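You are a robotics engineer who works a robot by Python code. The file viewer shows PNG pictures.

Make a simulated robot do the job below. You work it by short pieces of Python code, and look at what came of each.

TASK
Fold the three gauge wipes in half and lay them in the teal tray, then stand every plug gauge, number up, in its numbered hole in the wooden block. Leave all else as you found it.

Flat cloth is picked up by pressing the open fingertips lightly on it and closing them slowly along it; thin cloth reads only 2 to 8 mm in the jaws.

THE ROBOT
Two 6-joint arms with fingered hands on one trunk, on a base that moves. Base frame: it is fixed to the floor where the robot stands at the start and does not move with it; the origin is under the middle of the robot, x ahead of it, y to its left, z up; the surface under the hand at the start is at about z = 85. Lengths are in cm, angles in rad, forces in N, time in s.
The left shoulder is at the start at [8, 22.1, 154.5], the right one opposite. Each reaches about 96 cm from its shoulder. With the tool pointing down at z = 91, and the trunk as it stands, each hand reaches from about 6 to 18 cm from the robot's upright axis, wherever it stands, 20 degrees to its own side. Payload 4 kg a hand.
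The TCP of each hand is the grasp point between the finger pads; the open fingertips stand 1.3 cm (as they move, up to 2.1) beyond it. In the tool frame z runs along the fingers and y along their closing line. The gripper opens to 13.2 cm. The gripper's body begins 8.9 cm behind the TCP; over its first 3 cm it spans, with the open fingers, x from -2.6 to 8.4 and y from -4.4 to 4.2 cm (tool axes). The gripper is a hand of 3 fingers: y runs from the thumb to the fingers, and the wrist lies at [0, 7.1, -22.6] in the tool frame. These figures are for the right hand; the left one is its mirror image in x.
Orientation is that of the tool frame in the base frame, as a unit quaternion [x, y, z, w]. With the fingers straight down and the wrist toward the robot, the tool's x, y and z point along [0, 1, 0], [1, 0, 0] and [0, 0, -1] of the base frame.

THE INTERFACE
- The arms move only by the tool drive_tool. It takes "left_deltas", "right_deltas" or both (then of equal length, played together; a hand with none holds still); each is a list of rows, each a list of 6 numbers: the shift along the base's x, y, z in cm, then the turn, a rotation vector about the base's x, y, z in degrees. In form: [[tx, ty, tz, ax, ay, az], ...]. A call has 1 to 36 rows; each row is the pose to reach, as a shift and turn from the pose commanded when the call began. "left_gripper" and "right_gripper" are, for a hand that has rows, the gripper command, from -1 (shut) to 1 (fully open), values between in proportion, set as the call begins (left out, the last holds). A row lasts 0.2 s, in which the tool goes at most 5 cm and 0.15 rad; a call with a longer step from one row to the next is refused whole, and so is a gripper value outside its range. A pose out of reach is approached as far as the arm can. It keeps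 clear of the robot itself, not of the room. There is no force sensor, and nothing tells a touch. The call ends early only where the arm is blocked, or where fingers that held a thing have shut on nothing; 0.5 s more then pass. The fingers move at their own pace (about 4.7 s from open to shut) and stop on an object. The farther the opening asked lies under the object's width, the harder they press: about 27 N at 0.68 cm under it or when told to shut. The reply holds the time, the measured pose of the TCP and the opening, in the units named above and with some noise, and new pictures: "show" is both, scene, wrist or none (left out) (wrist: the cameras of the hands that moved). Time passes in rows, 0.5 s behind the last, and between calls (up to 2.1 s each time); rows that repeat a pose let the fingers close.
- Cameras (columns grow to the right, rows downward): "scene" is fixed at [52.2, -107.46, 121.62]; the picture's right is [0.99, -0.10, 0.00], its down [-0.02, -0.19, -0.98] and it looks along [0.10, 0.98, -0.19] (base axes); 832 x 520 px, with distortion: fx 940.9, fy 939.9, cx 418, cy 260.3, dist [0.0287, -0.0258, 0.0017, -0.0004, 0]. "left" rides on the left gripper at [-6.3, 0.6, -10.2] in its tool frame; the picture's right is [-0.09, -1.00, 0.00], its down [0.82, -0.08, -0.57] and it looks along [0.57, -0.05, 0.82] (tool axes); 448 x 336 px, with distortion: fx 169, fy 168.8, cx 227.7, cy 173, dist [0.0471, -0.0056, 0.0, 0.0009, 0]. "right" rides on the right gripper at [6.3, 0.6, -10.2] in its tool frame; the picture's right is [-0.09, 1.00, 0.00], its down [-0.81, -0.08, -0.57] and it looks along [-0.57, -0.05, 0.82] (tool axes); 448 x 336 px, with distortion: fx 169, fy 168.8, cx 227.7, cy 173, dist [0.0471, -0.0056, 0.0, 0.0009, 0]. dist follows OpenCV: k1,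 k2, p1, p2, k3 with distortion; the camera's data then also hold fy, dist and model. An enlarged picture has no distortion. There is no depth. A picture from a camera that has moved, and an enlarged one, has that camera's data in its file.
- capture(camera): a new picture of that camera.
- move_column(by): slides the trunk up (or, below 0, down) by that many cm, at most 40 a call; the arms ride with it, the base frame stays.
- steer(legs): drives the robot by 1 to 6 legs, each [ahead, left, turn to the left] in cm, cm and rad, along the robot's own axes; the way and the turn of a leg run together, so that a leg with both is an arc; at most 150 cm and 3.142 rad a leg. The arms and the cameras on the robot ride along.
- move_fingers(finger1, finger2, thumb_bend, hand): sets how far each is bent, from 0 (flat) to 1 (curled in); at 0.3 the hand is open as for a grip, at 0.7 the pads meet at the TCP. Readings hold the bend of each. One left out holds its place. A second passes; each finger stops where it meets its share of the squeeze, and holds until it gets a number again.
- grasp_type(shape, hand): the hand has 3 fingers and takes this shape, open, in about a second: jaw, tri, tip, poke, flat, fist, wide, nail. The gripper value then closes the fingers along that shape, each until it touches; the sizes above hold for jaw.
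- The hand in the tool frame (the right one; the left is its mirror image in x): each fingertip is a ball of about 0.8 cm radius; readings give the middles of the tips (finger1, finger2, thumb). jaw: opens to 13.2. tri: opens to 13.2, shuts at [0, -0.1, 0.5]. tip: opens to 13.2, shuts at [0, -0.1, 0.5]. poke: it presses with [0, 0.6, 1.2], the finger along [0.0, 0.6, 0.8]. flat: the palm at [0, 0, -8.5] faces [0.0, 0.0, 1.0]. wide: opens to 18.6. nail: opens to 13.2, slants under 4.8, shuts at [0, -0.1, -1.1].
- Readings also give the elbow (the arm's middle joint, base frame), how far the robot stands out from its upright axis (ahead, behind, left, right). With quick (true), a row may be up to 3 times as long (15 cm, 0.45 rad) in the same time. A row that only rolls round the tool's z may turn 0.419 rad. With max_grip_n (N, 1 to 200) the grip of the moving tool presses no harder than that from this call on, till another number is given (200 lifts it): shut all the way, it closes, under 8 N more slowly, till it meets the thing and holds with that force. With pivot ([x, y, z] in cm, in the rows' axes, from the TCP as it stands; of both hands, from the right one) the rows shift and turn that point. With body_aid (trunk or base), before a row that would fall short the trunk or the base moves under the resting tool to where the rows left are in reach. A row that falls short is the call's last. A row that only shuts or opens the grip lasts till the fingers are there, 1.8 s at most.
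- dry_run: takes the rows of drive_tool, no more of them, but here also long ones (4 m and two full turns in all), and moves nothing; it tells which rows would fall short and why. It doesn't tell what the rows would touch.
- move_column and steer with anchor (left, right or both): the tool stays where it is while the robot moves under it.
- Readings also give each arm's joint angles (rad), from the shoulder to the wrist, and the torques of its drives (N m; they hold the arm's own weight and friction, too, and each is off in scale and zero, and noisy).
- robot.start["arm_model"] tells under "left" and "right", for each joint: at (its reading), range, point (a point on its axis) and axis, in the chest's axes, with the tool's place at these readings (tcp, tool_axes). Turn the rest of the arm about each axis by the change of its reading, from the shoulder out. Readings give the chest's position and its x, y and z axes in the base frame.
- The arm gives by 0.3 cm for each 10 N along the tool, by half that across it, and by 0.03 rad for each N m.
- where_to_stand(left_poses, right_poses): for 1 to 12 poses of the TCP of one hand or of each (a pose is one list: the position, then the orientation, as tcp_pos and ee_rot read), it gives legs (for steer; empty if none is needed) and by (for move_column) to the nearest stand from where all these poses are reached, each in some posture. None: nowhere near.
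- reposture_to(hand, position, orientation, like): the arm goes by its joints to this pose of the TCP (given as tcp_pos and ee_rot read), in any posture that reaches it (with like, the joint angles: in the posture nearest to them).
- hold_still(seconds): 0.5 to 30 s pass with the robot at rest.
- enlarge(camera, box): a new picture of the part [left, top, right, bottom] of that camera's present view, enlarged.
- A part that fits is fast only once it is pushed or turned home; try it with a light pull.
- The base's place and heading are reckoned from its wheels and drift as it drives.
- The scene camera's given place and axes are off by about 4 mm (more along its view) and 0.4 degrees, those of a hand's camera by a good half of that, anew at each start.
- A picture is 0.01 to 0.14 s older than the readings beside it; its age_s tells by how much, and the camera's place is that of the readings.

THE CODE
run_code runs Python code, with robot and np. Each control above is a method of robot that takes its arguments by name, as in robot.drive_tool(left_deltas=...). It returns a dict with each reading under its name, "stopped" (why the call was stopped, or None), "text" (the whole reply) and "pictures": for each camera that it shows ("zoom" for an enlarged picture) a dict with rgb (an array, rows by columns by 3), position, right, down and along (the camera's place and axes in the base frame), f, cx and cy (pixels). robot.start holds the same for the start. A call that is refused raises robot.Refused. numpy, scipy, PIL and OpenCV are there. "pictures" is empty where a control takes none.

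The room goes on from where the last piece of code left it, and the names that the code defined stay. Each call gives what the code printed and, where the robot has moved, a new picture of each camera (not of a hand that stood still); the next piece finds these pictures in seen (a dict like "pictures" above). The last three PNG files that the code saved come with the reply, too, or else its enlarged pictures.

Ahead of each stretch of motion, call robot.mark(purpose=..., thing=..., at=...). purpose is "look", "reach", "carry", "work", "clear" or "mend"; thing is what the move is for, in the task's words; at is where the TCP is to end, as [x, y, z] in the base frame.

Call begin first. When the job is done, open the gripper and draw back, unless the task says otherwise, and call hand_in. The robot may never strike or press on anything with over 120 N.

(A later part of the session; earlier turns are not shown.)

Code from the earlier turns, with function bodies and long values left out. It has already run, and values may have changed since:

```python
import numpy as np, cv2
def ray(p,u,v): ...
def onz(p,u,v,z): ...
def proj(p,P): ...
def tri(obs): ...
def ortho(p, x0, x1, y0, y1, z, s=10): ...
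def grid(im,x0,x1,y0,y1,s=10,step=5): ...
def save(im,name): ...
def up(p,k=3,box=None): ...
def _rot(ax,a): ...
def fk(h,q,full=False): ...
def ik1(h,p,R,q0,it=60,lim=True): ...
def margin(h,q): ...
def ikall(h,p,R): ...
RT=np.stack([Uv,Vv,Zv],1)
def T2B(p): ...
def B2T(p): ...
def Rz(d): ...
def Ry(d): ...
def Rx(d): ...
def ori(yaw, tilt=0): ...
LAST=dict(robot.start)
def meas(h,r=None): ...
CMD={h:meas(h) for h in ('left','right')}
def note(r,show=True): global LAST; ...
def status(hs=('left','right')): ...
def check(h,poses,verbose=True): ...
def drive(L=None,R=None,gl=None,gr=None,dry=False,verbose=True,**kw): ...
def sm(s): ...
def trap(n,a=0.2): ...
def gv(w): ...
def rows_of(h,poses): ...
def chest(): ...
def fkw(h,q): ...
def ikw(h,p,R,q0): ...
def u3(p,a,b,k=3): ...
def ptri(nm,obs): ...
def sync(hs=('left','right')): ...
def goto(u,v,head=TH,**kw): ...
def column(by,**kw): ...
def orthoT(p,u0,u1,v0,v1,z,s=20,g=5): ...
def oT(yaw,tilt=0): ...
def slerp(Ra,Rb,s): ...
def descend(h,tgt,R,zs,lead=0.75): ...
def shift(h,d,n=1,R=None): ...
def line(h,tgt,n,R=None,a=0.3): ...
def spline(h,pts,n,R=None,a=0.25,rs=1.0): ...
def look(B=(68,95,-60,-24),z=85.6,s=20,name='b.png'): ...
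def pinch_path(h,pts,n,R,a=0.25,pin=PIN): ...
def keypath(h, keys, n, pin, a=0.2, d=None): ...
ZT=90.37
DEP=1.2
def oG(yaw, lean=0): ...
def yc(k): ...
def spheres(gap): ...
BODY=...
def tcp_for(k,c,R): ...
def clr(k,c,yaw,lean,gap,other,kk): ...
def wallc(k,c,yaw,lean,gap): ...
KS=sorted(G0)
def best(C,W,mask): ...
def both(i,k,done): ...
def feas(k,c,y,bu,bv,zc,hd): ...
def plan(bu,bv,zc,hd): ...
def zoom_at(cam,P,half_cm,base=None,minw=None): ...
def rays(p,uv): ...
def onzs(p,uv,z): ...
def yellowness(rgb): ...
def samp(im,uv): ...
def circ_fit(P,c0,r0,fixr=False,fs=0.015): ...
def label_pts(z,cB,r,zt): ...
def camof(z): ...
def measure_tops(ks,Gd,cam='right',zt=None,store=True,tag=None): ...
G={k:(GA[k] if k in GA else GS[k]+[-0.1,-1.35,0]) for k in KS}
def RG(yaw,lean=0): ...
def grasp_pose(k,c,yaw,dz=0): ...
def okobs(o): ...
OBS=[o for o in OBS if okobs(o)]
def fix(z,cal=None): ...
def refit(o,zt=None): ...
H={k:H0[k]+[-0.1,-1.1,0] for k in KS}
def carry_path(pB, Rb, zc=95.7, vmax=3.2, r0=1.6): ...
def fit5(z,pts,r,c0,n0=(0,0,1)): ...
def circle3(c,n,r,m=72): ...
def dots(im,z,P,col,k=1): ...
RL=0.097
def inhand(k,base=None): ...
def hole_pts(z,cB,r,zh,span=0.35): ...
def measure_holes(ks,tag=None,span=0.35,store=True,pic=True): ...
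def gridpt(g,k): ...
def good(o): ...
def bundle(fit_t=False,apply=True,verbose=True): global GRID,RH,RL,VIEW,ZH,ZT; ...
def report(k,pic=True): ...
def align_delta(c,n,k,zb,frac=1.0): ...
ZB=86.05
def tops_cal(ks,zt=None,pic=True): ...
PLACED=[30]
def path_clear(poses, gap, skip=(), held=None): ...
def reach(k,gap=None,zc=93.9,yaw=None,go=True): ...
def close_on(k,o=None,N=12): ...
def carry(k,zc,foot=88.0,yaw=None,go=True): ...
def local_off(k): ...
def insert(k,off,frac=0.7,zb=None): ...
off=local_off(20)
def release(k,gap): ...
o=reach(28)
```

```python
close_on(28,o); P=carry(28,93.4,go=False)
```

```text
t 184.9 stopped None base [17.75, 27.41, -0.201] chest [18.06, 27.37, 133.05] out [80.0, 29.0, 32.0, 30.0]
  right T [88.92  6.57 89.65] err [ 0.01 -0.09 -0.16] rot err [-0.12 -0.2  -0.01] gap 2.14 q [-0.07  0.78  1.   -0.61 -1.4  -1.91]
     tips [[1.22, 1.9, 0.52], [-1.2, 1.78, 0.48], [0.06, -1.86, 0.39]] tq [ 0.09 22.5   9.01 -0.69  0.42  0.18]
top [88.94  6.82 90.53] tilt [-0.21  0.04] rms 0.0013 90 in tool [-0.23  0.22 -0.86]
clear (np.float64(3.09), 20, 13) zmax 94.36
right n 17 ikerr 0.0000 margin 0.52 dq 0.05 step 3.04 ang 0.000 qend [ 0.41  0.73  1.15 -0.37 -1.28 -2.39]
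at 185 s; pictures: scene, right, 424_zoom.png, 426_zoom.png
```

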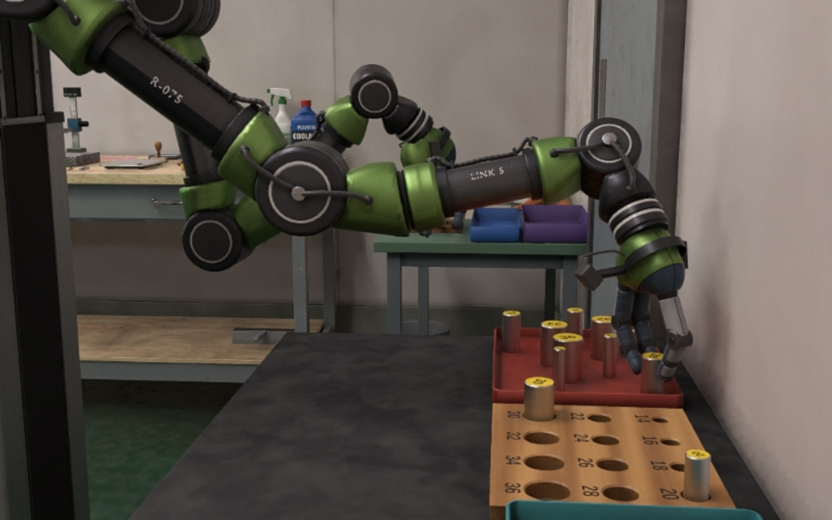

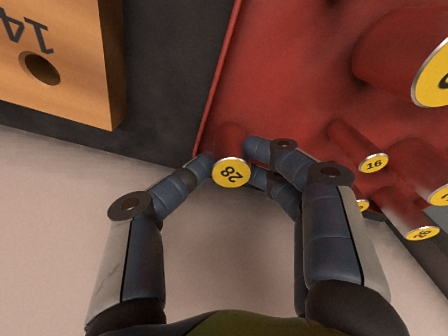

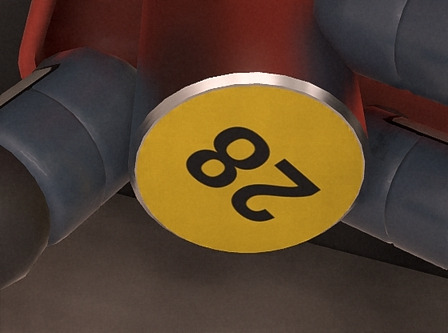

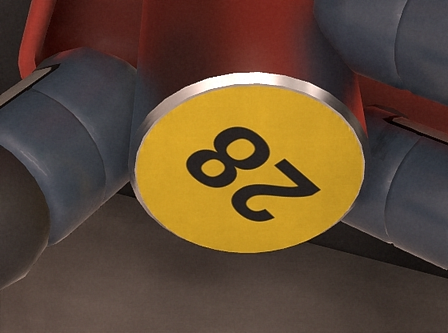

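```python
cn=carry(28,93.4); off=local_off(28)
```

```text
clear (np.float64(3.09), 20, 13) zmax 94.36
right n 17 ikerr 0.0000 margin 0.52 dq 0.05 step 3.04 ang 0.000 qend [ 0.41  0.73  1.15 -0.37 -1.28 -2.39]
t 189.6 stopped None base [17.75, 27.41, -0.201] chest [18.01, 27.25, 133.06] out [73.0, 29.0, 32.0, 58.0]
  right T [ 81.27 -22.75  92.16] err [ 0.02 -0.07 -0.06] rot err [-0.12 -0.2  -0.01] gap 2.09 q [ 0.41  0.72  1.19 -0.37 -1.29 -2.4 ]
     tips [[1.22, 1.9, 0.52], [-1.2, 1.64, 0.48], [0.02, -1.8, 0.34]] tq [-0.37 21.29  9.49 -0.47  0.6   0.21]
hole 28 [ 81.41 -22.47] d [0.16 0.  ] r-r0 0.155 n 45 rms 0.007
gauge 28 top [ 81.26 -22.48  93.01] tilt [-1.05  0.57] rms 0.0018 in tool [-0.21  0.25 -0.83] foot [ 81.35 -22.53  88.01] foot-hole [ 0.1  -0.06]
off [0.09 0.08] {18: [0.13, 0.09], 22: [0.11, 0.16], 24: [0.1, 0.13], 32: [0.08, 0.12], 34: [0.08, 0.09], 36: [0.08, 0.05]}
at 190 s; pictures: scene, right, rep.png
```

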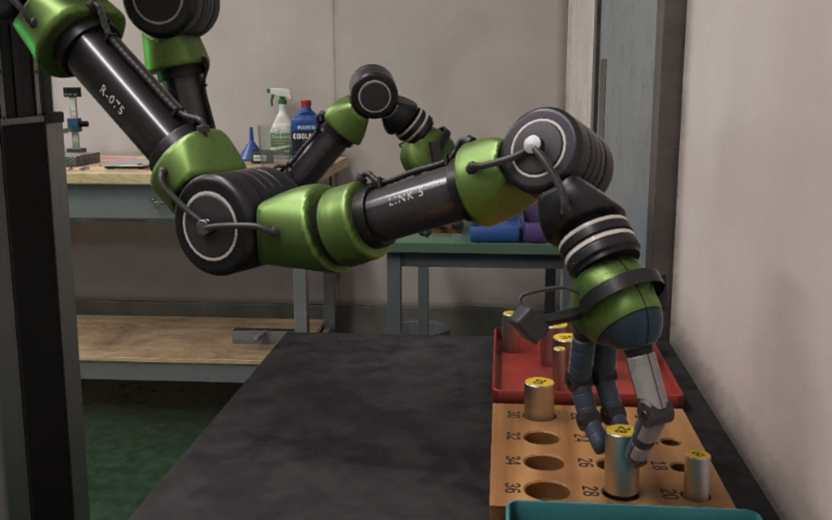

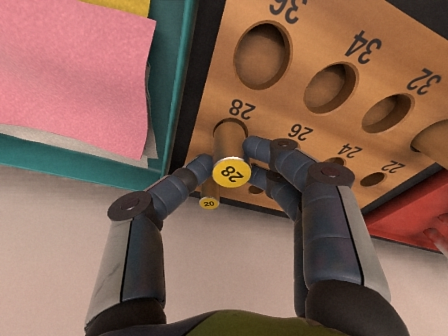

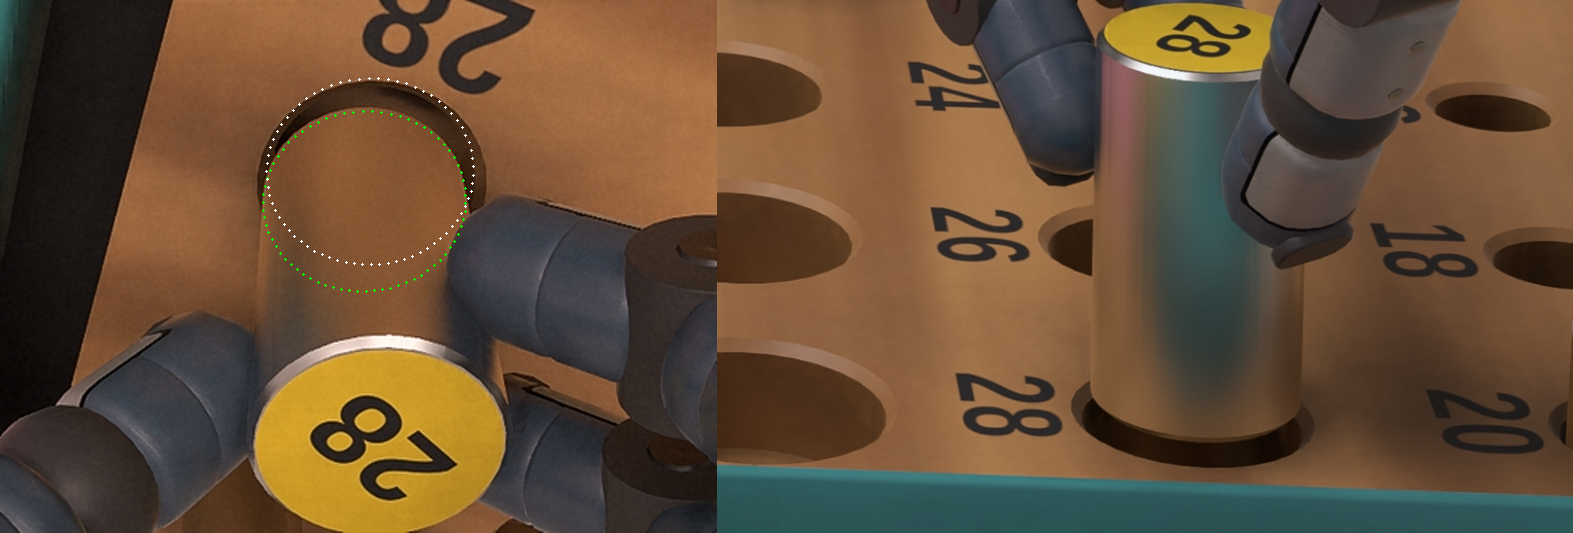

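```python
cn=insert(28,[0.10,0.055])
```

```text
right n 6 ikerr 0.0001 margin 0.61 dq 0.04 step 0.53 ang 0.007 qend [ 0.41  0.73  1.1  -0.38 -1.24 -2.38]
t 191.3 stopped None base [17.75, 27.41, -0.201] chest [17.99, 27.27, 133.06] out [73.0, 29.0, 32.0, 58.0]
  right T [ 81.32 -22.65  90.25] err [ 0.02 -0.05 -0.01] rot err [-0.03 -0.19 -0.08] gap 2.09 q [ 0.41  0.72  1.13 -0.37 -1.25 -2.38]
     tips [[1.22, 1.9, 0.52], [-1.2, 1.64, 0.48], [0.02, -1.8, 0.34]] tq [-0.37 21.71  7.93 -0.29  0.47  0.21]
gauge 28 top [ 81.32 -22.41  91.13] tilt [ 0.03 -0.07] rms 0.0015 in tool [-0.21  0.23 -0.86] foot [ 81.32 -22.4   86.13] foot-hole [0.08 0.07]
at 191 s; pictures: scene, right, rep.png
```

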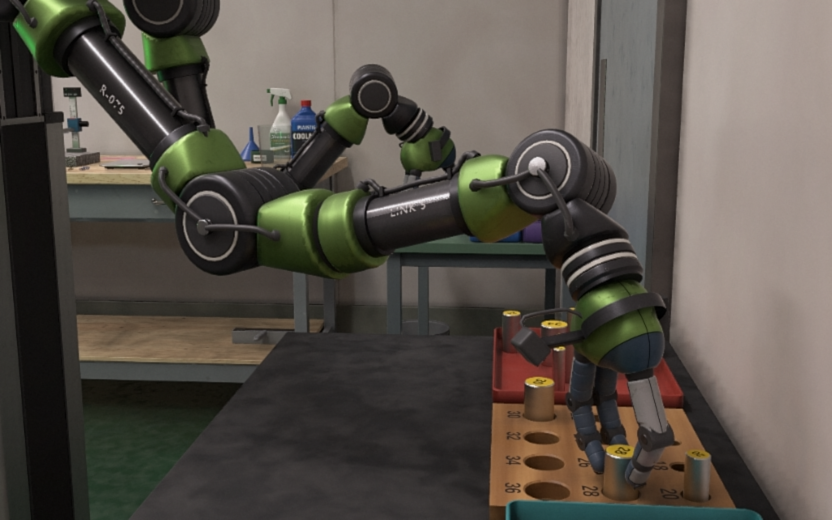

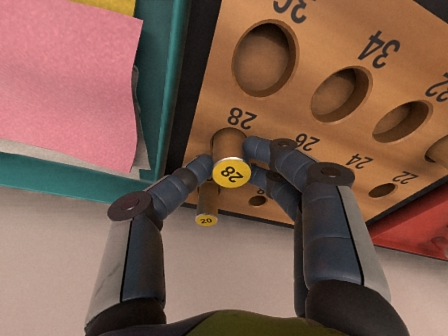

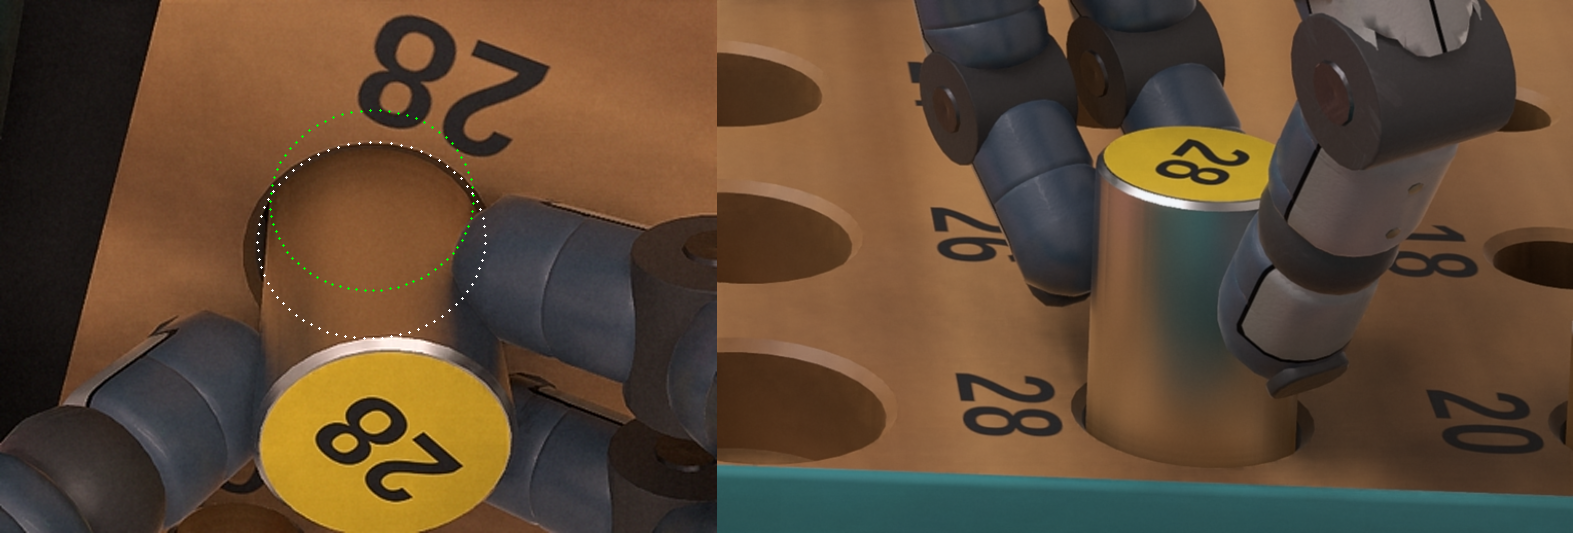

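```python
release(28,3.6)
P=reach(26,go=False); print('wall',wallc(26,G[26],110,12,3.6))
def wall_path(P,gap):
    S=np.r_[spheres(gap),BODY]; return min((94.6-((S[:,:3]@R.T+p)@RT)[:,0]-S[:,3]).min() for p,R in P)
print(wall_path(P,3.6))
drive(None,P,dry=True)
print(B2T(np.array(LAST['left_elbow'])) if 'left_elbow' in LAST else LAST.keys())
```

```text
clear at open (np.float64(3.5), 20, 0)
t 192.6 stopped None base [17.75, 27.41, -0.201] chest [17.99, 27.28, 133.06] out [73.0, 29.0, 32.0, 59.0]
  right T [ 81.32 -22.63  90.22] err [ 0.03 -0.03 -0.04] rot err [-0.03 -0.19 -0.08] gap 3.66 q [ 0.41  0.72  1.13 -0.37 -1.25 -2.38]
     tips [[1.21, 2.62, 0.52], [-1.24, 2.55, 0.55], [0.04, -2.64, 0.4]] tq [ 0.32 20.43  8.51 -0.3   0.39  0.04]
top [ 81.34 -22.41  91.12] top-hole [0.09 0.06] tilt [-0.11 -0.04] rms 0.0014
clear (np.float64(0.48), 28, 2) (np.float64(2.54), 32, 18)
right n 26 ikerr 0.0001 margin 0.44 dq 0.13 step 3.18 ang 0.012 qend [-0.37  1.02  0.52 -0.71 -1.39 -1.41]
wall 2.060082019390285
2.060082019390299
right n 26 ikerr 0.0001 margin 0.44 dq 0.13 step 3.18 ang 0.012 qend [-0.37  1.02  0.52 -0.71 -1.39 -1.41]
every row is in reach
right fingertips at the last pose, as now bent (base frame): [[92.1, 11.5, 89.0], [94.5, 11.8, 89.5], [94.1, 6.5, 89.3]]
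[26.62 51.84 95.9 ]
at 193 s; pictures: scene, right, 458_zoom.png
```

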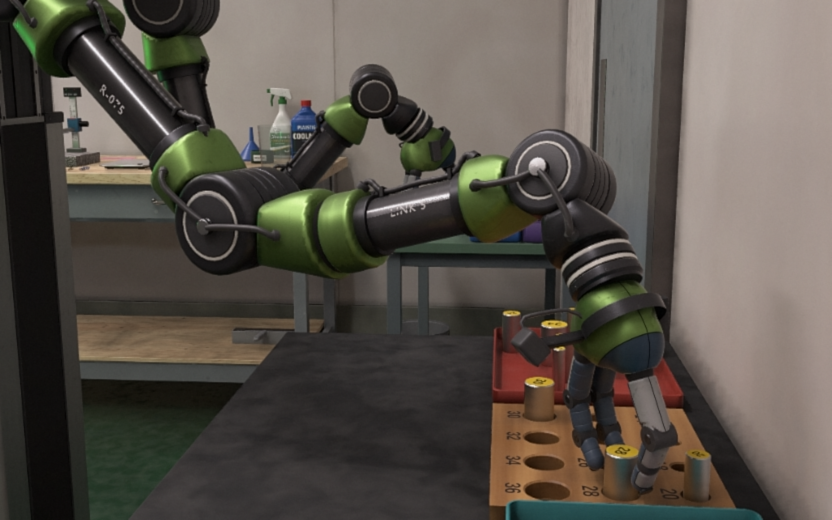

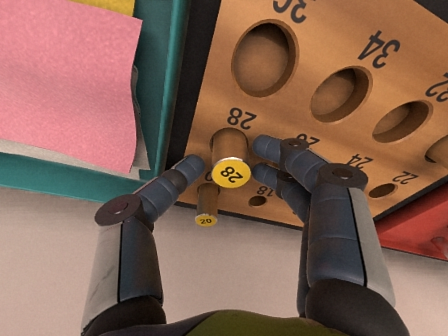

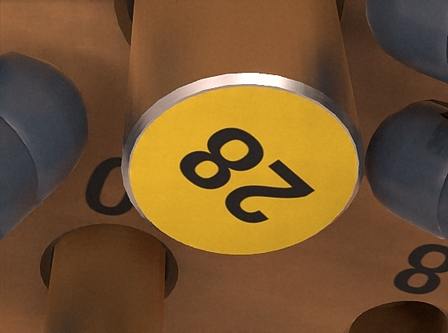

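```python
z=robot.enlarge(camera='scene',box=[560,240,760,365])['pictures']['zoom']
im=up(z,1.4)
for u in (90,92,94.5):
    dots(im,z,np.array([T2B([u,33,zz]) for zz in np.arange(85,100,0.5)]),(0,255,0),1.4)
dots(im,z,np.array([T2B([94.5,v,85]) for v in np.arange(0,34,1)]),(255,255,0),1.4)
save(im,'w.png')
l=robot.capture(camera='left')['pictures']['left']; save(up(l,2),'l.png')
S=np.r_[spheres(3.6),BODY]; p,R=P[-1]; Q=(S[:,:3]@R.T+p)@RT
print(np.round(np.c_[Q,S[:,3]][Q[:,1]+S[:,3]>30.5],1))
```

```text
[[ 90.3  29.9  90.1   0.8]
 [ 90.   30.3  90.6   0.8]
 [ 89.7  30.8  91.1   1. ]
 [ 89.2  31.1  92.7   0.8]
 [ 88.8  31.3  94.4   1. ]
 [ 87.5  30.   90.6   1. ]
 [ 87.   30.3  92.2   0.8]
 [ 86.6  30.5  93.9   1. ]
 [ 85.6  28.4 107.4   3.9]
 [ 83.4  31.7 111.9   6.3]]
at 193 s; pictures: w.png, l.png
```

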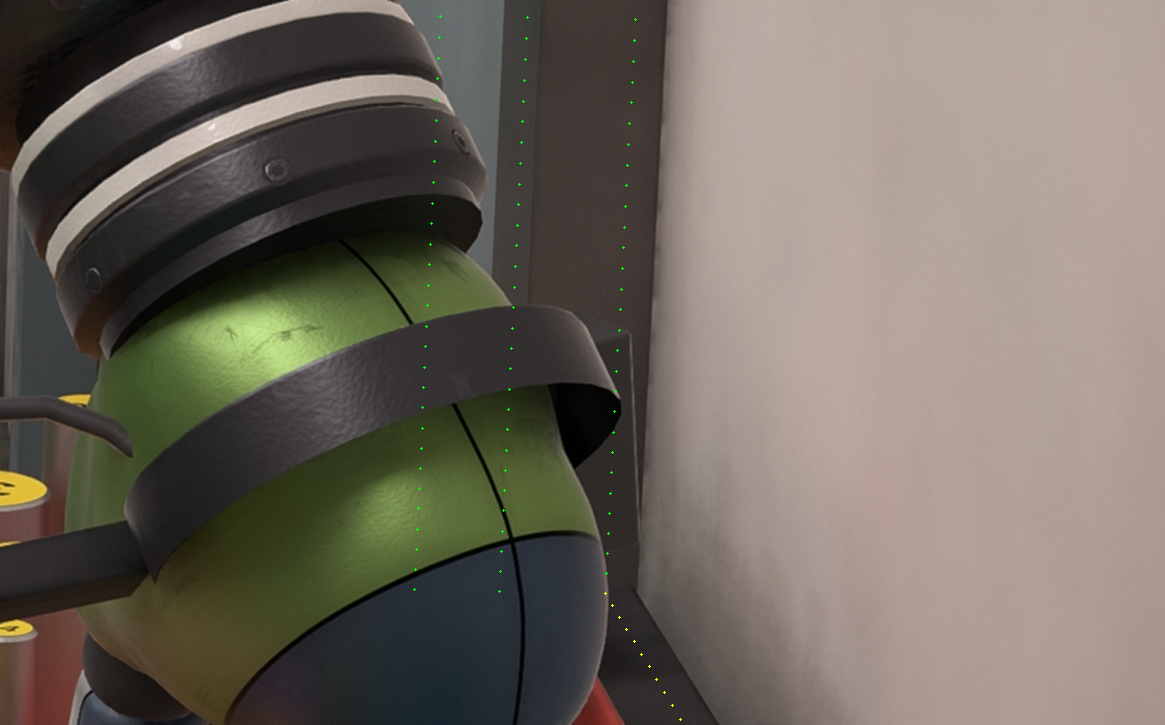

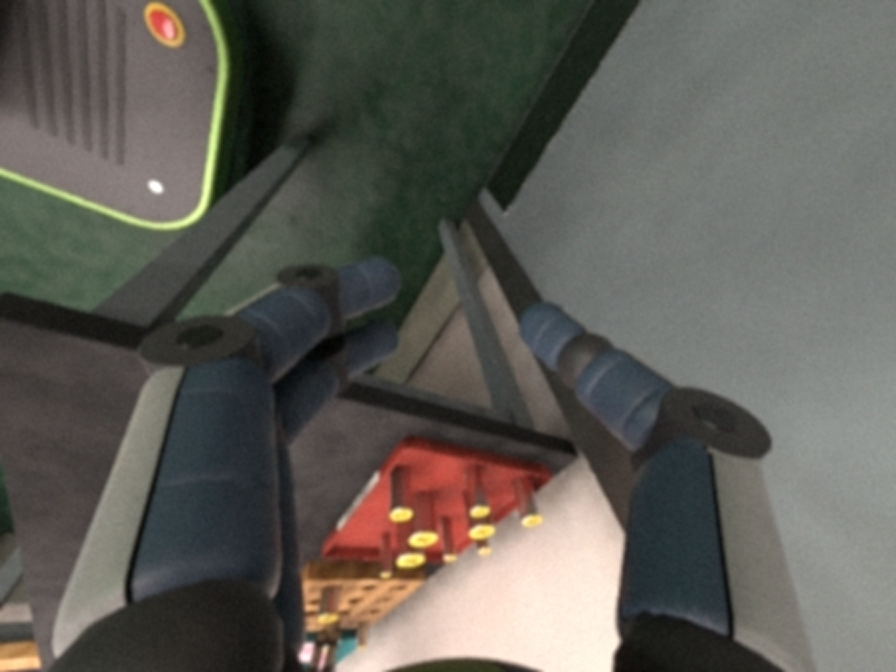

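```python
o=reach(26)
```

```text
clear (np.float64(0.48), 28, 2) (np.float64(2.54), 32, 18)
right n 26 ikerr 0.0001 margin 0.44 dq 0.13 step 3.18 ang 0.012 qend [-0.37  1.02  0.52 -0.71 -1.39 -1.41]
t 199.0 stopped None base [17.75, 27.41, -0.201] chest [18.06, 27.46, 133.06] out [81.0, 29.0, 32.0, 31.0]
  right T [90.28 26.61 89.76] err [ 0.07  0.01 -0.05] rot err [ 0.08 -0.08  0.2 ] gap 3.7 q [-0.37  0.97  0.62 -0.71 -1.43 -1.44]
     tips [[1.21, 2.62, 0.52], [-1.24, 2.55, 0.55], [-0.06, -2.66, 0.42]] tq [ 0.34 22.94  7.78 -0.52 -0.09  0.12]
26 T [90.27 26.76] d [0.01 0.  ] r-r0 0.007 n 90 rms 0.001
top in tool [0.06 0.15 0.47] want [0, np.float64(0.14), 0.45]
at 199 s; pictures: scene, right, tops.png
```

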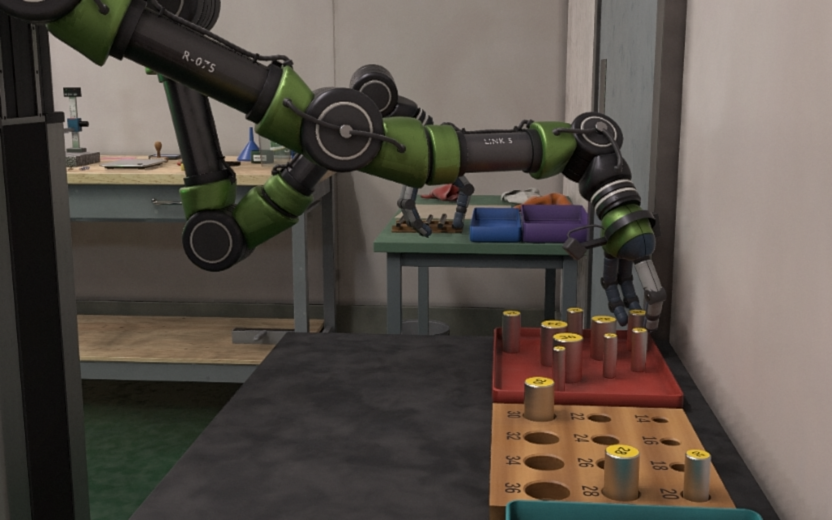

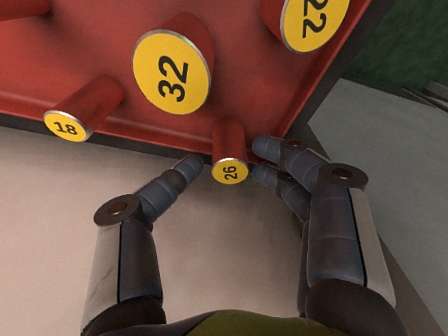

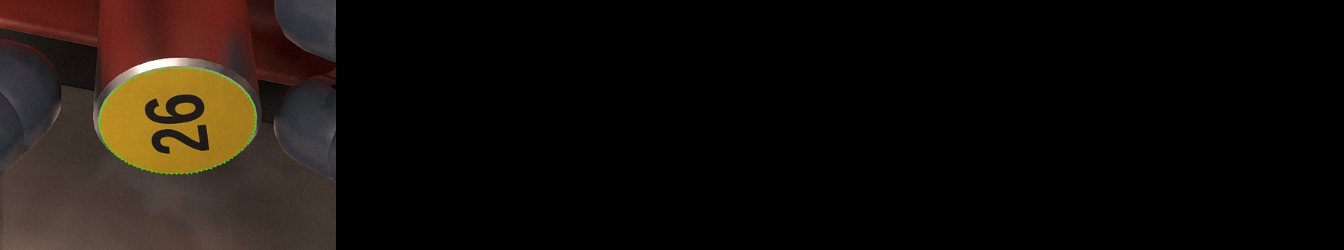

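```python
o2=tops_cal([18,32,22],pic=False)
close_on(26,o); P=carry(26,95.6,go=False); print('wall',wall_path(P,2.0))
```

```text
18 T [89.01 17.72] d [-0.   -0.04] r-r0 0.004 n 90 rms 0.001
32 T [85.25 22.82] d [-0.02 -0.03] r-r0 0.007 n 90 rms 0.001
22 T [81.99 27.39] d [-0.04 -0.  ] r-r0 0.007 n 53 rms 0.001
t 200.5 stopped None base [17.75, 27.41, -0.201] chest [18.07, 27.46, 133.05] out [81.0, 29.0, 32.0, 31.0]
  right T [90.23 26.55 89.69] err [ 0.01 -0.05 -0.12] rot err [ 0.08 -0.08  0.2 ] gap 2.05 q [-0.37  0.97  0.62 -0.71 -1.43 -1.45]
     tips [[1.22, 1.83, 0.46], [-1.16, 1.54, 0.53], [-0.05, -1.84, 0.32]] tq [-0.02 22.81  8.25 -0.68  0.22  0.2 ]
top [90.23 26.68 90.56] tilt [-0.39  0.24] rms 0.0011 90 in tool [-0.23  0.12 -0.84]
clear (np.float64(1.0), 18, 9) zmax 96.55999999999999
right n 25 ikerr 0.0001 margin 0.30 dq 0.13 step 3.18 ang 0.047 qend [ 0.4   0.63  1.33 -0.09 -1.24 -2.69]
wall 2.3336981340508403
at 201 s; pictures: scene, right, 470_zoom.png, 473_zoom.png, 475_zoom.png
```

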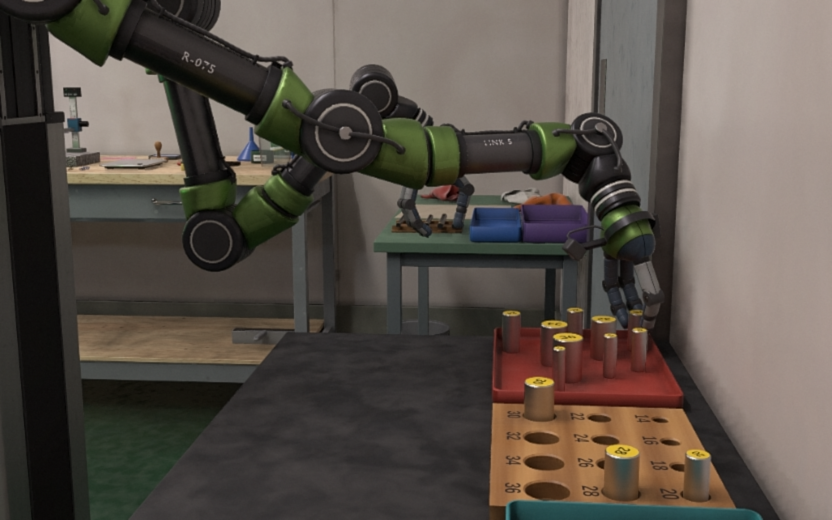

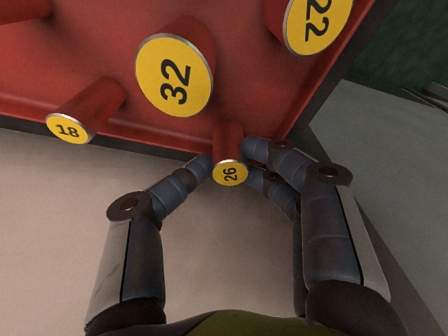

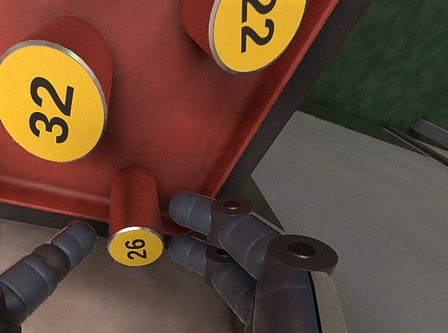

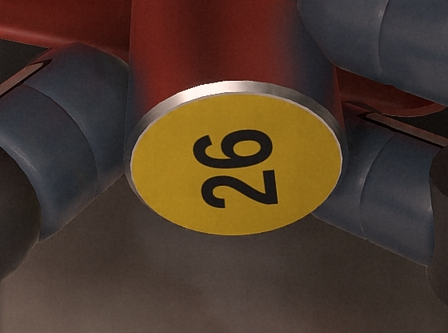

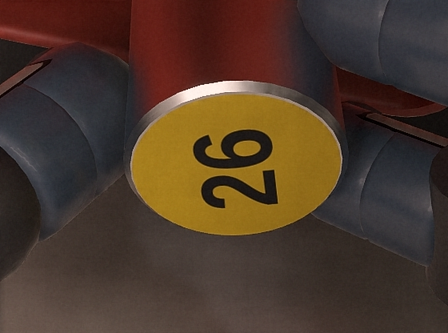

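```python
cn=carry(26,95.6); off=local_off(26)
```

```text
clear (np.float64(1.0), 18, 9) zmax 96.55999999999999
right n 25 ikerr 0.0001 margin 0.30 dq 0.13 step 3.18 ang 0.047 qend [ 0.4   0.63  1.33 -0.09 -1.24 -2.69]
t 206.4 stopped None base [17.75, 27.41, -0.201] chest [18.0, 27.27, 133.06] out [75.0, 29.0, 32.0, 55.0]
  right T [ 81.4  -16.95  92.13] err [-0.02 -0.2  -0.1 ] rot err [-0.   -0.14 -0.13] gap 1.98 q [ 0.4   0.62  1.35 -0.09 -1.25 -2.69]
     tips [[1.22, 1.73, 0.46], [-1.19, 1.35, 0.48], [-0.05, -1.84, 0.32]] tq [-1.14 19.8   8.77 -0.05  0.65  0.22]
hole 26 [ 81.49 -16.62] d [0.14 0.06] r-r0 0.143 n 44 rms 0.007
gauge 26 top [ 81.31 -16.85  92.98] tilt [-2.07 -0.67] rms 0.0023 in tool [-0.19  0.13 -0.83] foot [ 81.5  -16.79  87.98] foot-hole [ 0.15 -0.11]
off [0.07 0.13] {14: [0.12, 0.18], 16: [0.11, 0.14], 32: [0.04, 0.14], 34: [0.05, 0.1]}
at 206 s; pictures: scene, right, rep.png
```

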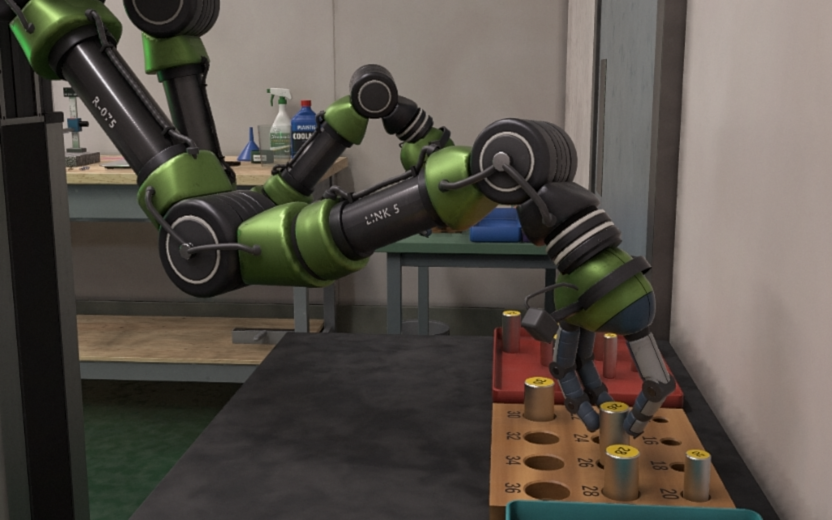

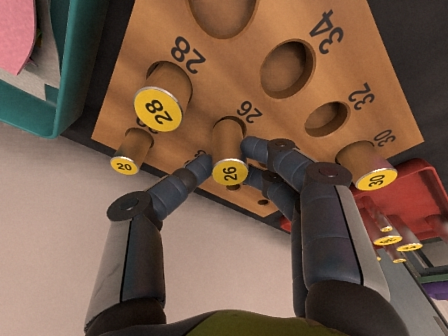

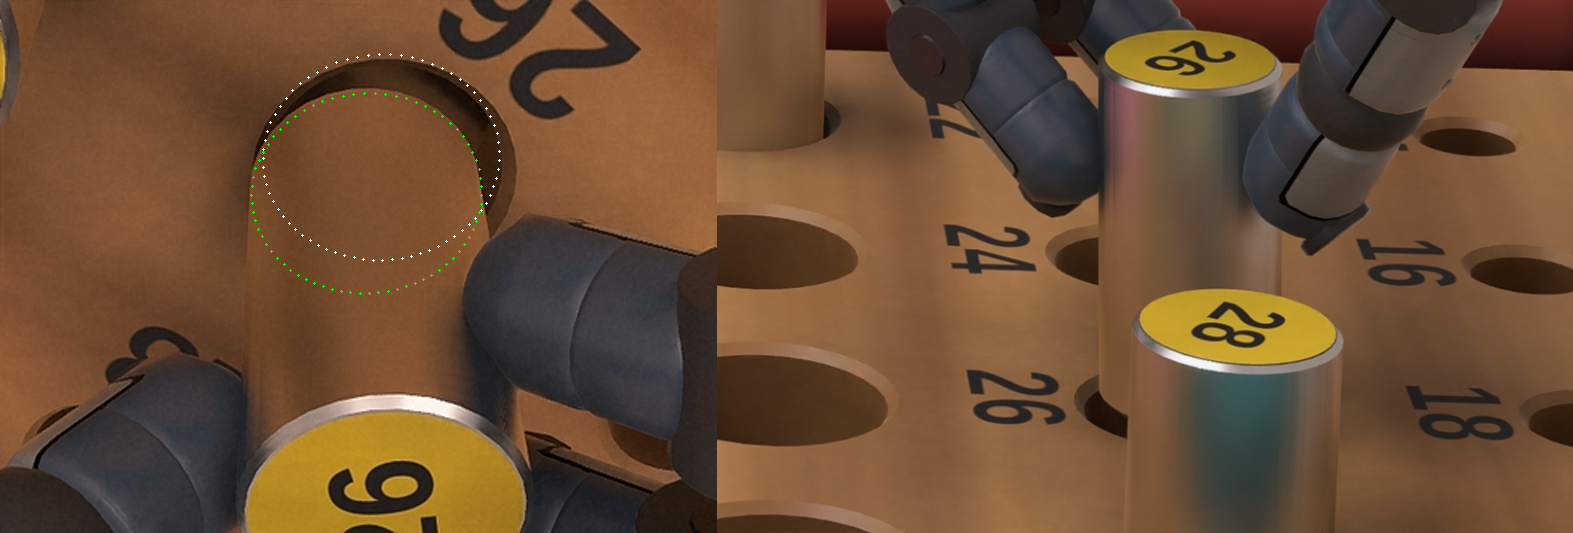

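```python
cn=insert(26,[0.08,0.07])
```

```text
right n 6 ikerr 0.0001 margin 0.31 dq 0.03 step 0.52 ang 0.014 qend [ 0.38  0.63  1.28 -0.12 -1.21 -2.68]
t 208.1 stopped None base [17.75, 27.41, -0.201] chest [17.98, 27.28, 133.06] out [75.0, 29.0, 32.0, 54.0]
  right T [ 81.49 -16.63  90.29] err [ 0.03 -0.09 -0.01] rot err [-0.13 -0.26 -0.11] gap 1.98 q [ 0.39  0.61  1.31 -0.11 -1.22 -2.69]
     tips [[1.22, 1.73, 0.46], [-1.19, 1.35, 0.48], [-0.05, -1.84, 0.32]] tq [-1.09 19.45  7.88 -0.01  0.59  0.15]
gauge 26 top [ 81.42 -16.53  91.14] tilt [-0.11  0.32] rms 0.0018 in tool [-0.18  0.12 -0.83] foot [ 81.43 -16.56  86.14] foot-hole [0.09 0.12]
at 208 s; pictures: scene, right, rep.png
```

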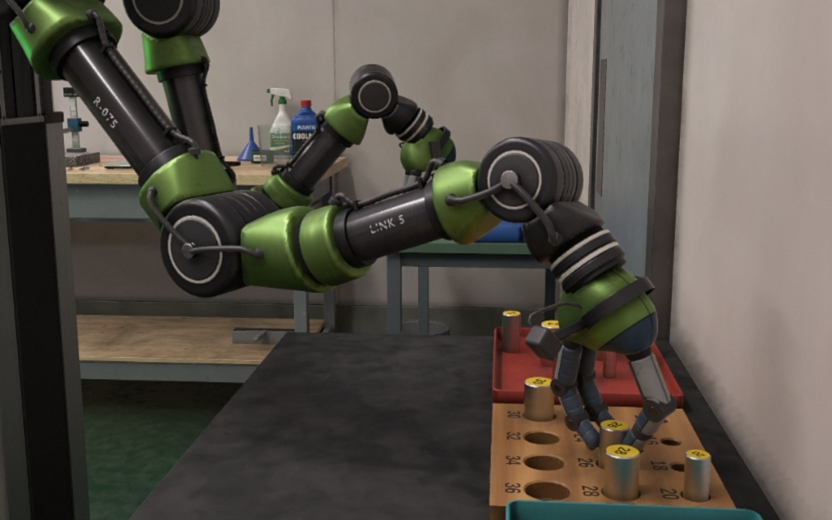

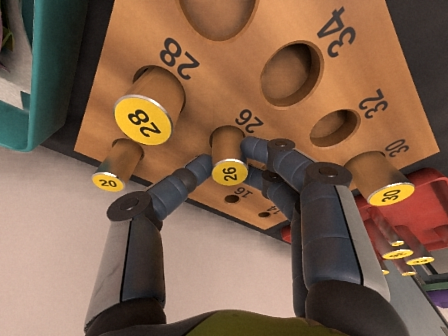

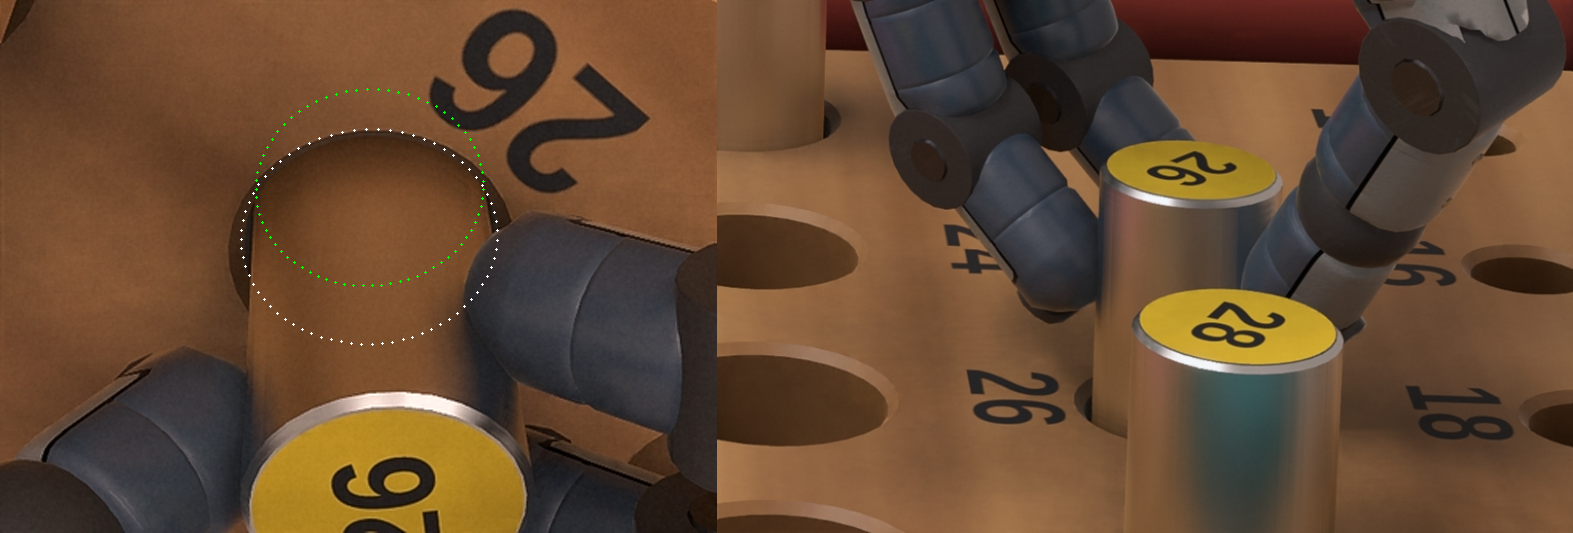

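```python
release(26,3.6)
o=measure_tops([24,34,22,32,36,14,16,18],G,cam='scene',store=False)
o2=tops_cal([24,34,36,14])
```

```text
clear at open (np.float64(1.79), 28, 0)
t 209.2 stopped None base [17.75, 27.41, -0.201] chest [17.98, 27.3, 133.06] out [75.0, 29.0, 32.0, 54.0]
  right T [ 81.48 -16.58  90.27] err [ 0.02 -0.04 -0.03] rot err [-0.03 -0.21 -0.1 ] gap 3.7 q [ 0.39  0.61  1.31 -0.11 -1.22 -2.69]
     tips [[1.19, 2.57, 0.54], [-1.23, 2.52, 0.52], [0.01, -2.66, 0.38]] tq [-0.52 18.04  8.35 -0.17  0.62  0.07]
top [ 81.46 -16.56  91.11] top-hole [0.11 0.12] tilt [-0.11 -0.15] rms 0.0018
24 T [73.31 26.13 90.49] d [0.1  0.92] r-r0 -0.098 n 90 rms 0.004
34 T [78.64 21.   90.49] d [-0.12  1.12] r-r0 -0.104 n 54 rms 0.005
22 T [78.63 21.01 90.49] d [-3.4  -6.39] r-r0 0.493 n 54 rms 0.005
32 T [78.63 21.01 90.49] d [-6.63 -1.84] r-r0 -0.004 n 54 rms 0.005
36 T [78.63 21.02 90.49] d [-1.28  7.17] r-r0 -0.203 n 54 rms 0.006
14 T [78.63 21.01 90.49] d [ 0.06 11.92] r-r0 0.894 n 55 rms 0.007
16 T [78.63 21.01 90.49] d [-6.5   5.99] r-r0 0.794 n 41 rms 0.006
18 none
34 T [78.78 20.24] d [0.03 0.37] r-r0 0.016 n 90 rms 0.005
36 T [79.95 14.16] d [0.04 0.3 ] r-r0 0.016 n 83 rms 0.006
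14 T [78.61  9.36] d [0.04 0.27] r-r0 0.006 n 90 rms 0.004
at 209 s; pictures: scene, right, tops_scene.png, tops.png
```

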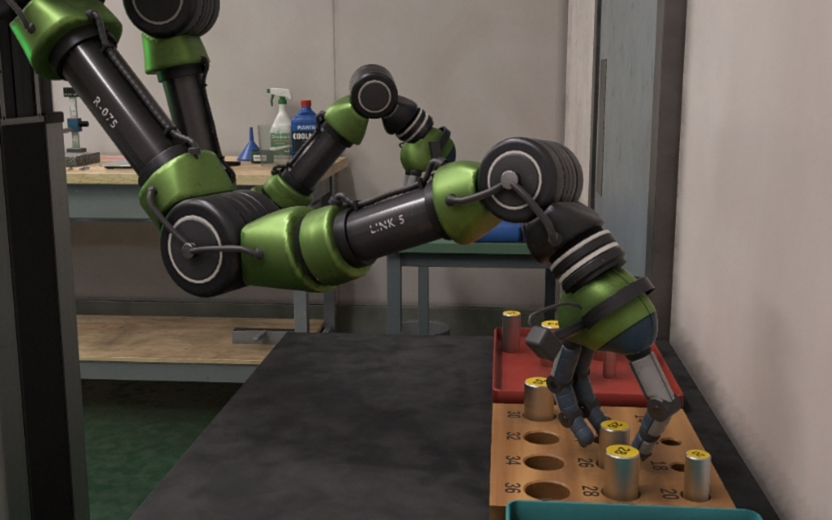

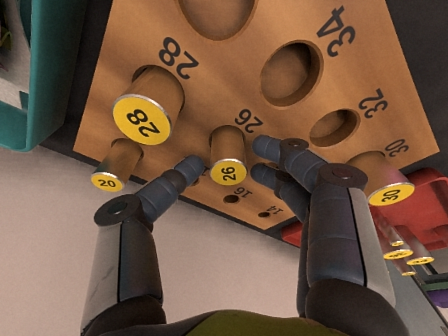

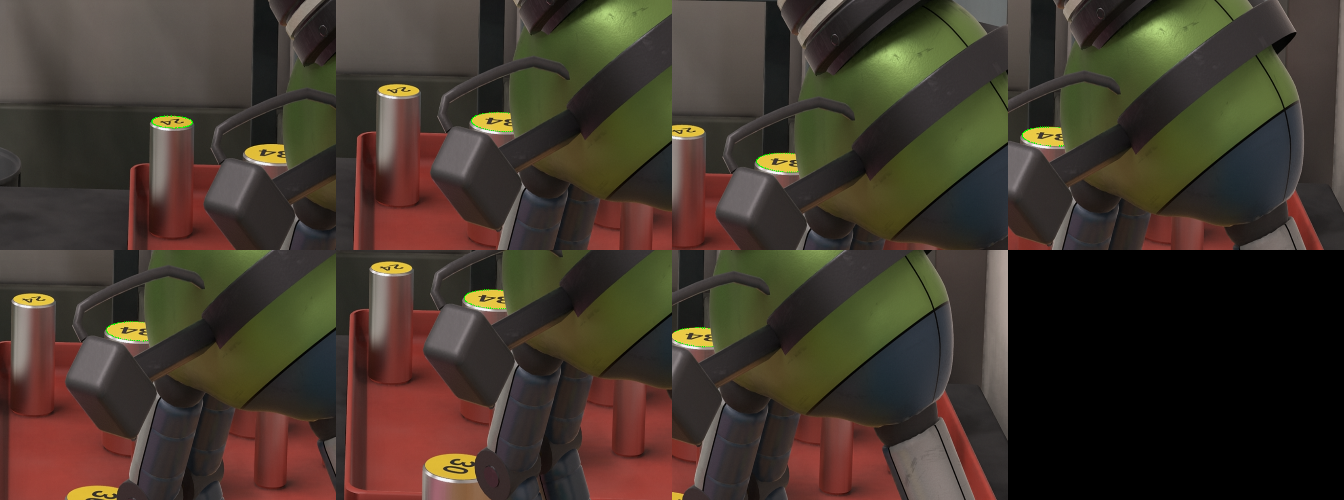

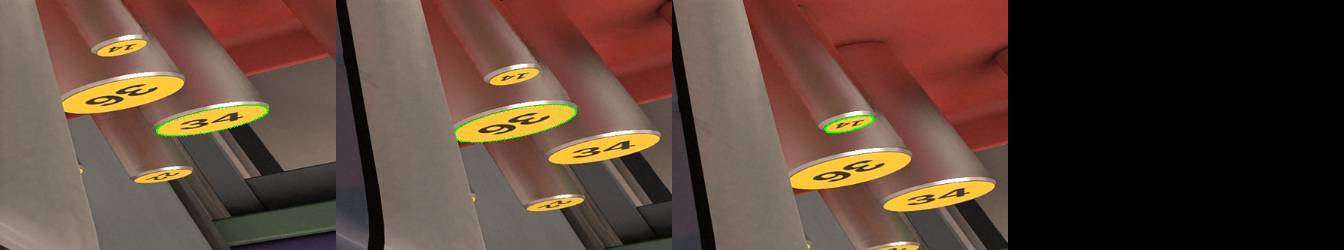

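```python
D={}
for o_ in OBS:
    if o_['tag']=='S' and o_['kind']=='top':
        P_=onzs(o_['z'],o_['pts'],ZT); x,ok,res=circ_fit(P_,P_.mean(0),o_['k']/20-RL); D[o_['k']]=B2T([x[0],x[1],ZT])[:2]
        print(o_['k'],o_['cam'],D[o_['k']],D[o_['k']]-G[o_['k']][:2],'%.3f'%(x[2]-o_['k']/20+RL),len(P_))
```

```text
14 scene [78.65 10.22] [0.08 1.13] 0.003 90
16 scene [85.14 16.3 ] [0.01 1.28] -0.011 90
18 scene [89.   19.14] [-0.01  1.38] -0.009 90
20 scene [84.77  7.35] [0.16 1.27] 0.003 90
22 scene [81.81 28.58] [-0.22  1.19] -0.009 90
24 scene [73.31 26.1 ] [0.09 0.9 ] 0.002 90
26 scene [90.11 28.16] [-0.15  1.39] -0.023 88
28 scene [89.09  8.17] [0.19 1.38] 0.005 90
30 scene [74.38 12.41] [0.02 1.05] 0.005 90
32 scene [85.13 24.11] [-0.13  1.26] -0.023 90
34 scene [78.64 21.02] [-0.11  1.15] -0.008 90
36 scene [79.91 15.01] [0.   1.15] -0.000 90
at 209 s; pictures: none, as the robot has not moved
```

```python
G[24]=np.array([73.53,25.1,ZT])
P=reach(24,go=False)
for y in (135,140,145,150,155):
    print(y,[round(clr(24,G[24],y,0,3.7,G[j],j),2) for j in (34,22,32)],[round(clr(24,H[24],y,0,3.5,H[j],j),2) for j in (30,26)])
```

```text
clear (np.float64(0.53), 26, 0) (np.float64(1.26), 34, 22)
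right n 23 ikerr 0.0001 margin 0.31 dq 0.07 step 3.17 ang 0.044 qend [-0.41  0.44  1.59 -0.5  -1.52 -2.41]
135 [np.float64(0.74), np.float64(5.62), np.float64(5.83)] [np.float64(2.13), np.float64(2.0)]
140 [np.float64(0.77), np.float64(5.26), np.float64(5.46)] [np.float64(1.96), np.float64(2.34)]
145 [np.float64(0.87), np.float64(4.91), np.float64(5.13)] [np.float64(1.85), np.float64(2.65)]
150 [np.float64(1.02), np.float64(4.56), np.float64(4.85)] [np.float64(1.79), np.float64(2.91)]
155 [np.float64(1.23), np.float64(4.23), np.float64(4.62)] [np.float64(1.8), np.float64(3.15)]
at 209 s; pictures: none, as the robot has not moved
```

```python
o=reach(24); o2=tops_cal([34,36,14,22,32,16],pic=False)
```

```text
clear (np.float64(0.53), 26, 0) (np.float64(1.26), 34, 22)
right n 23 ikerr 0.0001 margin 0.31 dq 0.07 step 3.17 ang 0.044 qend [-0.41  0.44  1.59 -0.5  -1.52 -2.41]
t 215.2 stopped None base [17.75, 27.41, -0.201] chest [17.97, 27.45, 133.06] out [68.0, 29.0, 32.0, 32.0]
  right T [73.68 24.95 89.78] err [ 0.02 -0.09 -0.04] rot err [-0.09 -0.07  0.11] gap 3.75 q [-0.41  0.42  1.62 -0.5  -1.53 -2.42]
     tips [[1.19, 2.57, 0.54], [-1.23, 2.52, 0.52], [0.01, -2.66, 0.38]] tq [-0.14 15.65  7.19 -0.53  0.51  0.21]
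24 T [73.42 25.18] d [-0.11  0.08] r-r0 0.002 n 90 rms 0.001
top in tool [-0.11  0.34  0.49] want [0, np.float64(0.15), 0.45]
34 T [78.65 19.94] d [-0.1   0.06] r-r0 0.001 n 90 rms 0.001
22 T [81.93 27.45] d [-0.1   0.06] r-r0 -0.000 n 74 rms 0.004
32 T [85.16 22.9 ] d [-0.11  0.05] r-r0 -0.001 n 56 rms 0.002
at 215 s; pictures: scene, right, tops.png
```

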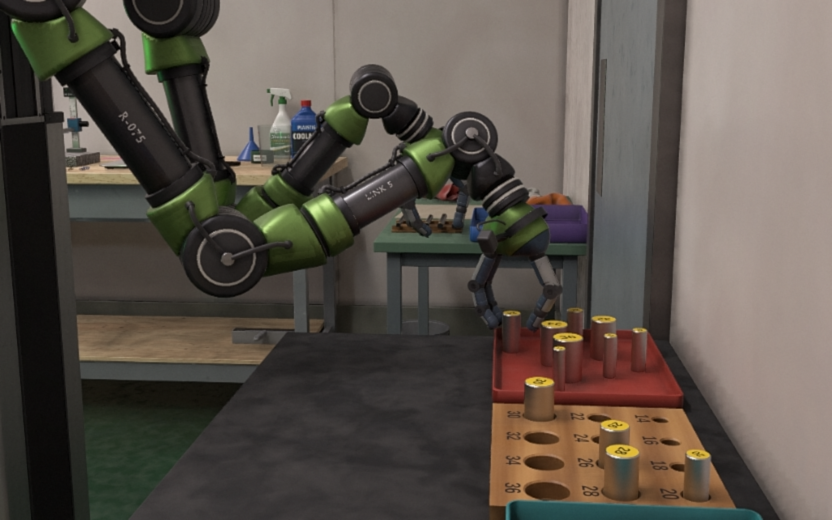

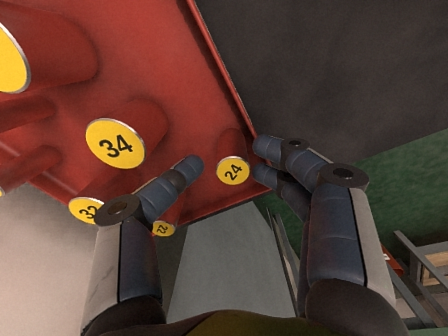

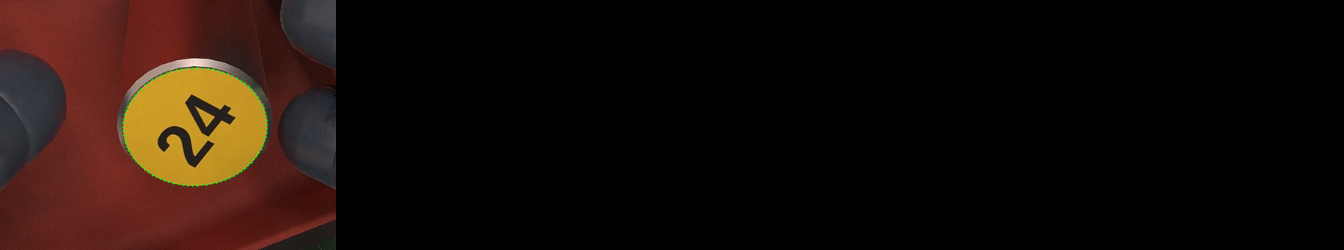

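```python
def close_on(k,o=None,N=12):
    pc,Rc=CMD['right']; rows=[(pc,Rc)]*2
    if o and k in o:
        p,R=meas('right'); e=R.T@(T2B(o[k][0])-[0,0,DEP]-p)-[-0.06,yc(k)+0.08,0.45]; d=R@e; d[2]=0
        if np.linalg.norm(d)>0.1: rows=[(pc+d,Rc)]*2; print('shift',B2T(d))
    r=drive(None,rows,gr=-1,max_grip_n=N)
    c,n,e,m=inhand(k); p,R=meas('right')
    print('top',B2T(c),'tilt',np.degrees(B2T(n))[:2],'rms %.4f'%e,m,'in tool',R.T@(c-p))
close_on(24,o); P=carry(24,95.6,go=False)
```

```text
shift [-0.08  0.09  0.  ]
t 216.2 stopped None base [17.75, 27.41, -0.201] chest [17.97, 27.46, 133.06] out [68.0, 29.0, 32.0, 32.0]
  right T [73.59 25.05 89.74] err [ 0.   -0.07 -0.08] rot err [-0.09 -0.07  0.11] gap 2.0 q [-0.41  0.42  1.62 -0.5  -1.53 -2.42]
     tips [[1.23, 1.85, 0.55], [-1.18, 1.72, 0.53], [-0.02, -1.76, 0.38]] tq [-0.41 16.46  8.06 -0.4   0.46 -0.01]
top [73.44 25.18 90.51] tilt [ 0.17 -0.02] rms 0.0010 90 in tool [-0.05  0.19 -0.77]
clear (np.float64(1.13), 14, 11) zmax 96.55999999999999
right n 22 ikerr 0.0000 margin 0.09 dq 0.06 step 3.19 ang 0.011 qend [ 0.26  0.63  1.35 -0.17 -1.3  -2.9 ]
at 216 s; pictures: scene, right, 530_zoom.png, 532_zoom.png
```

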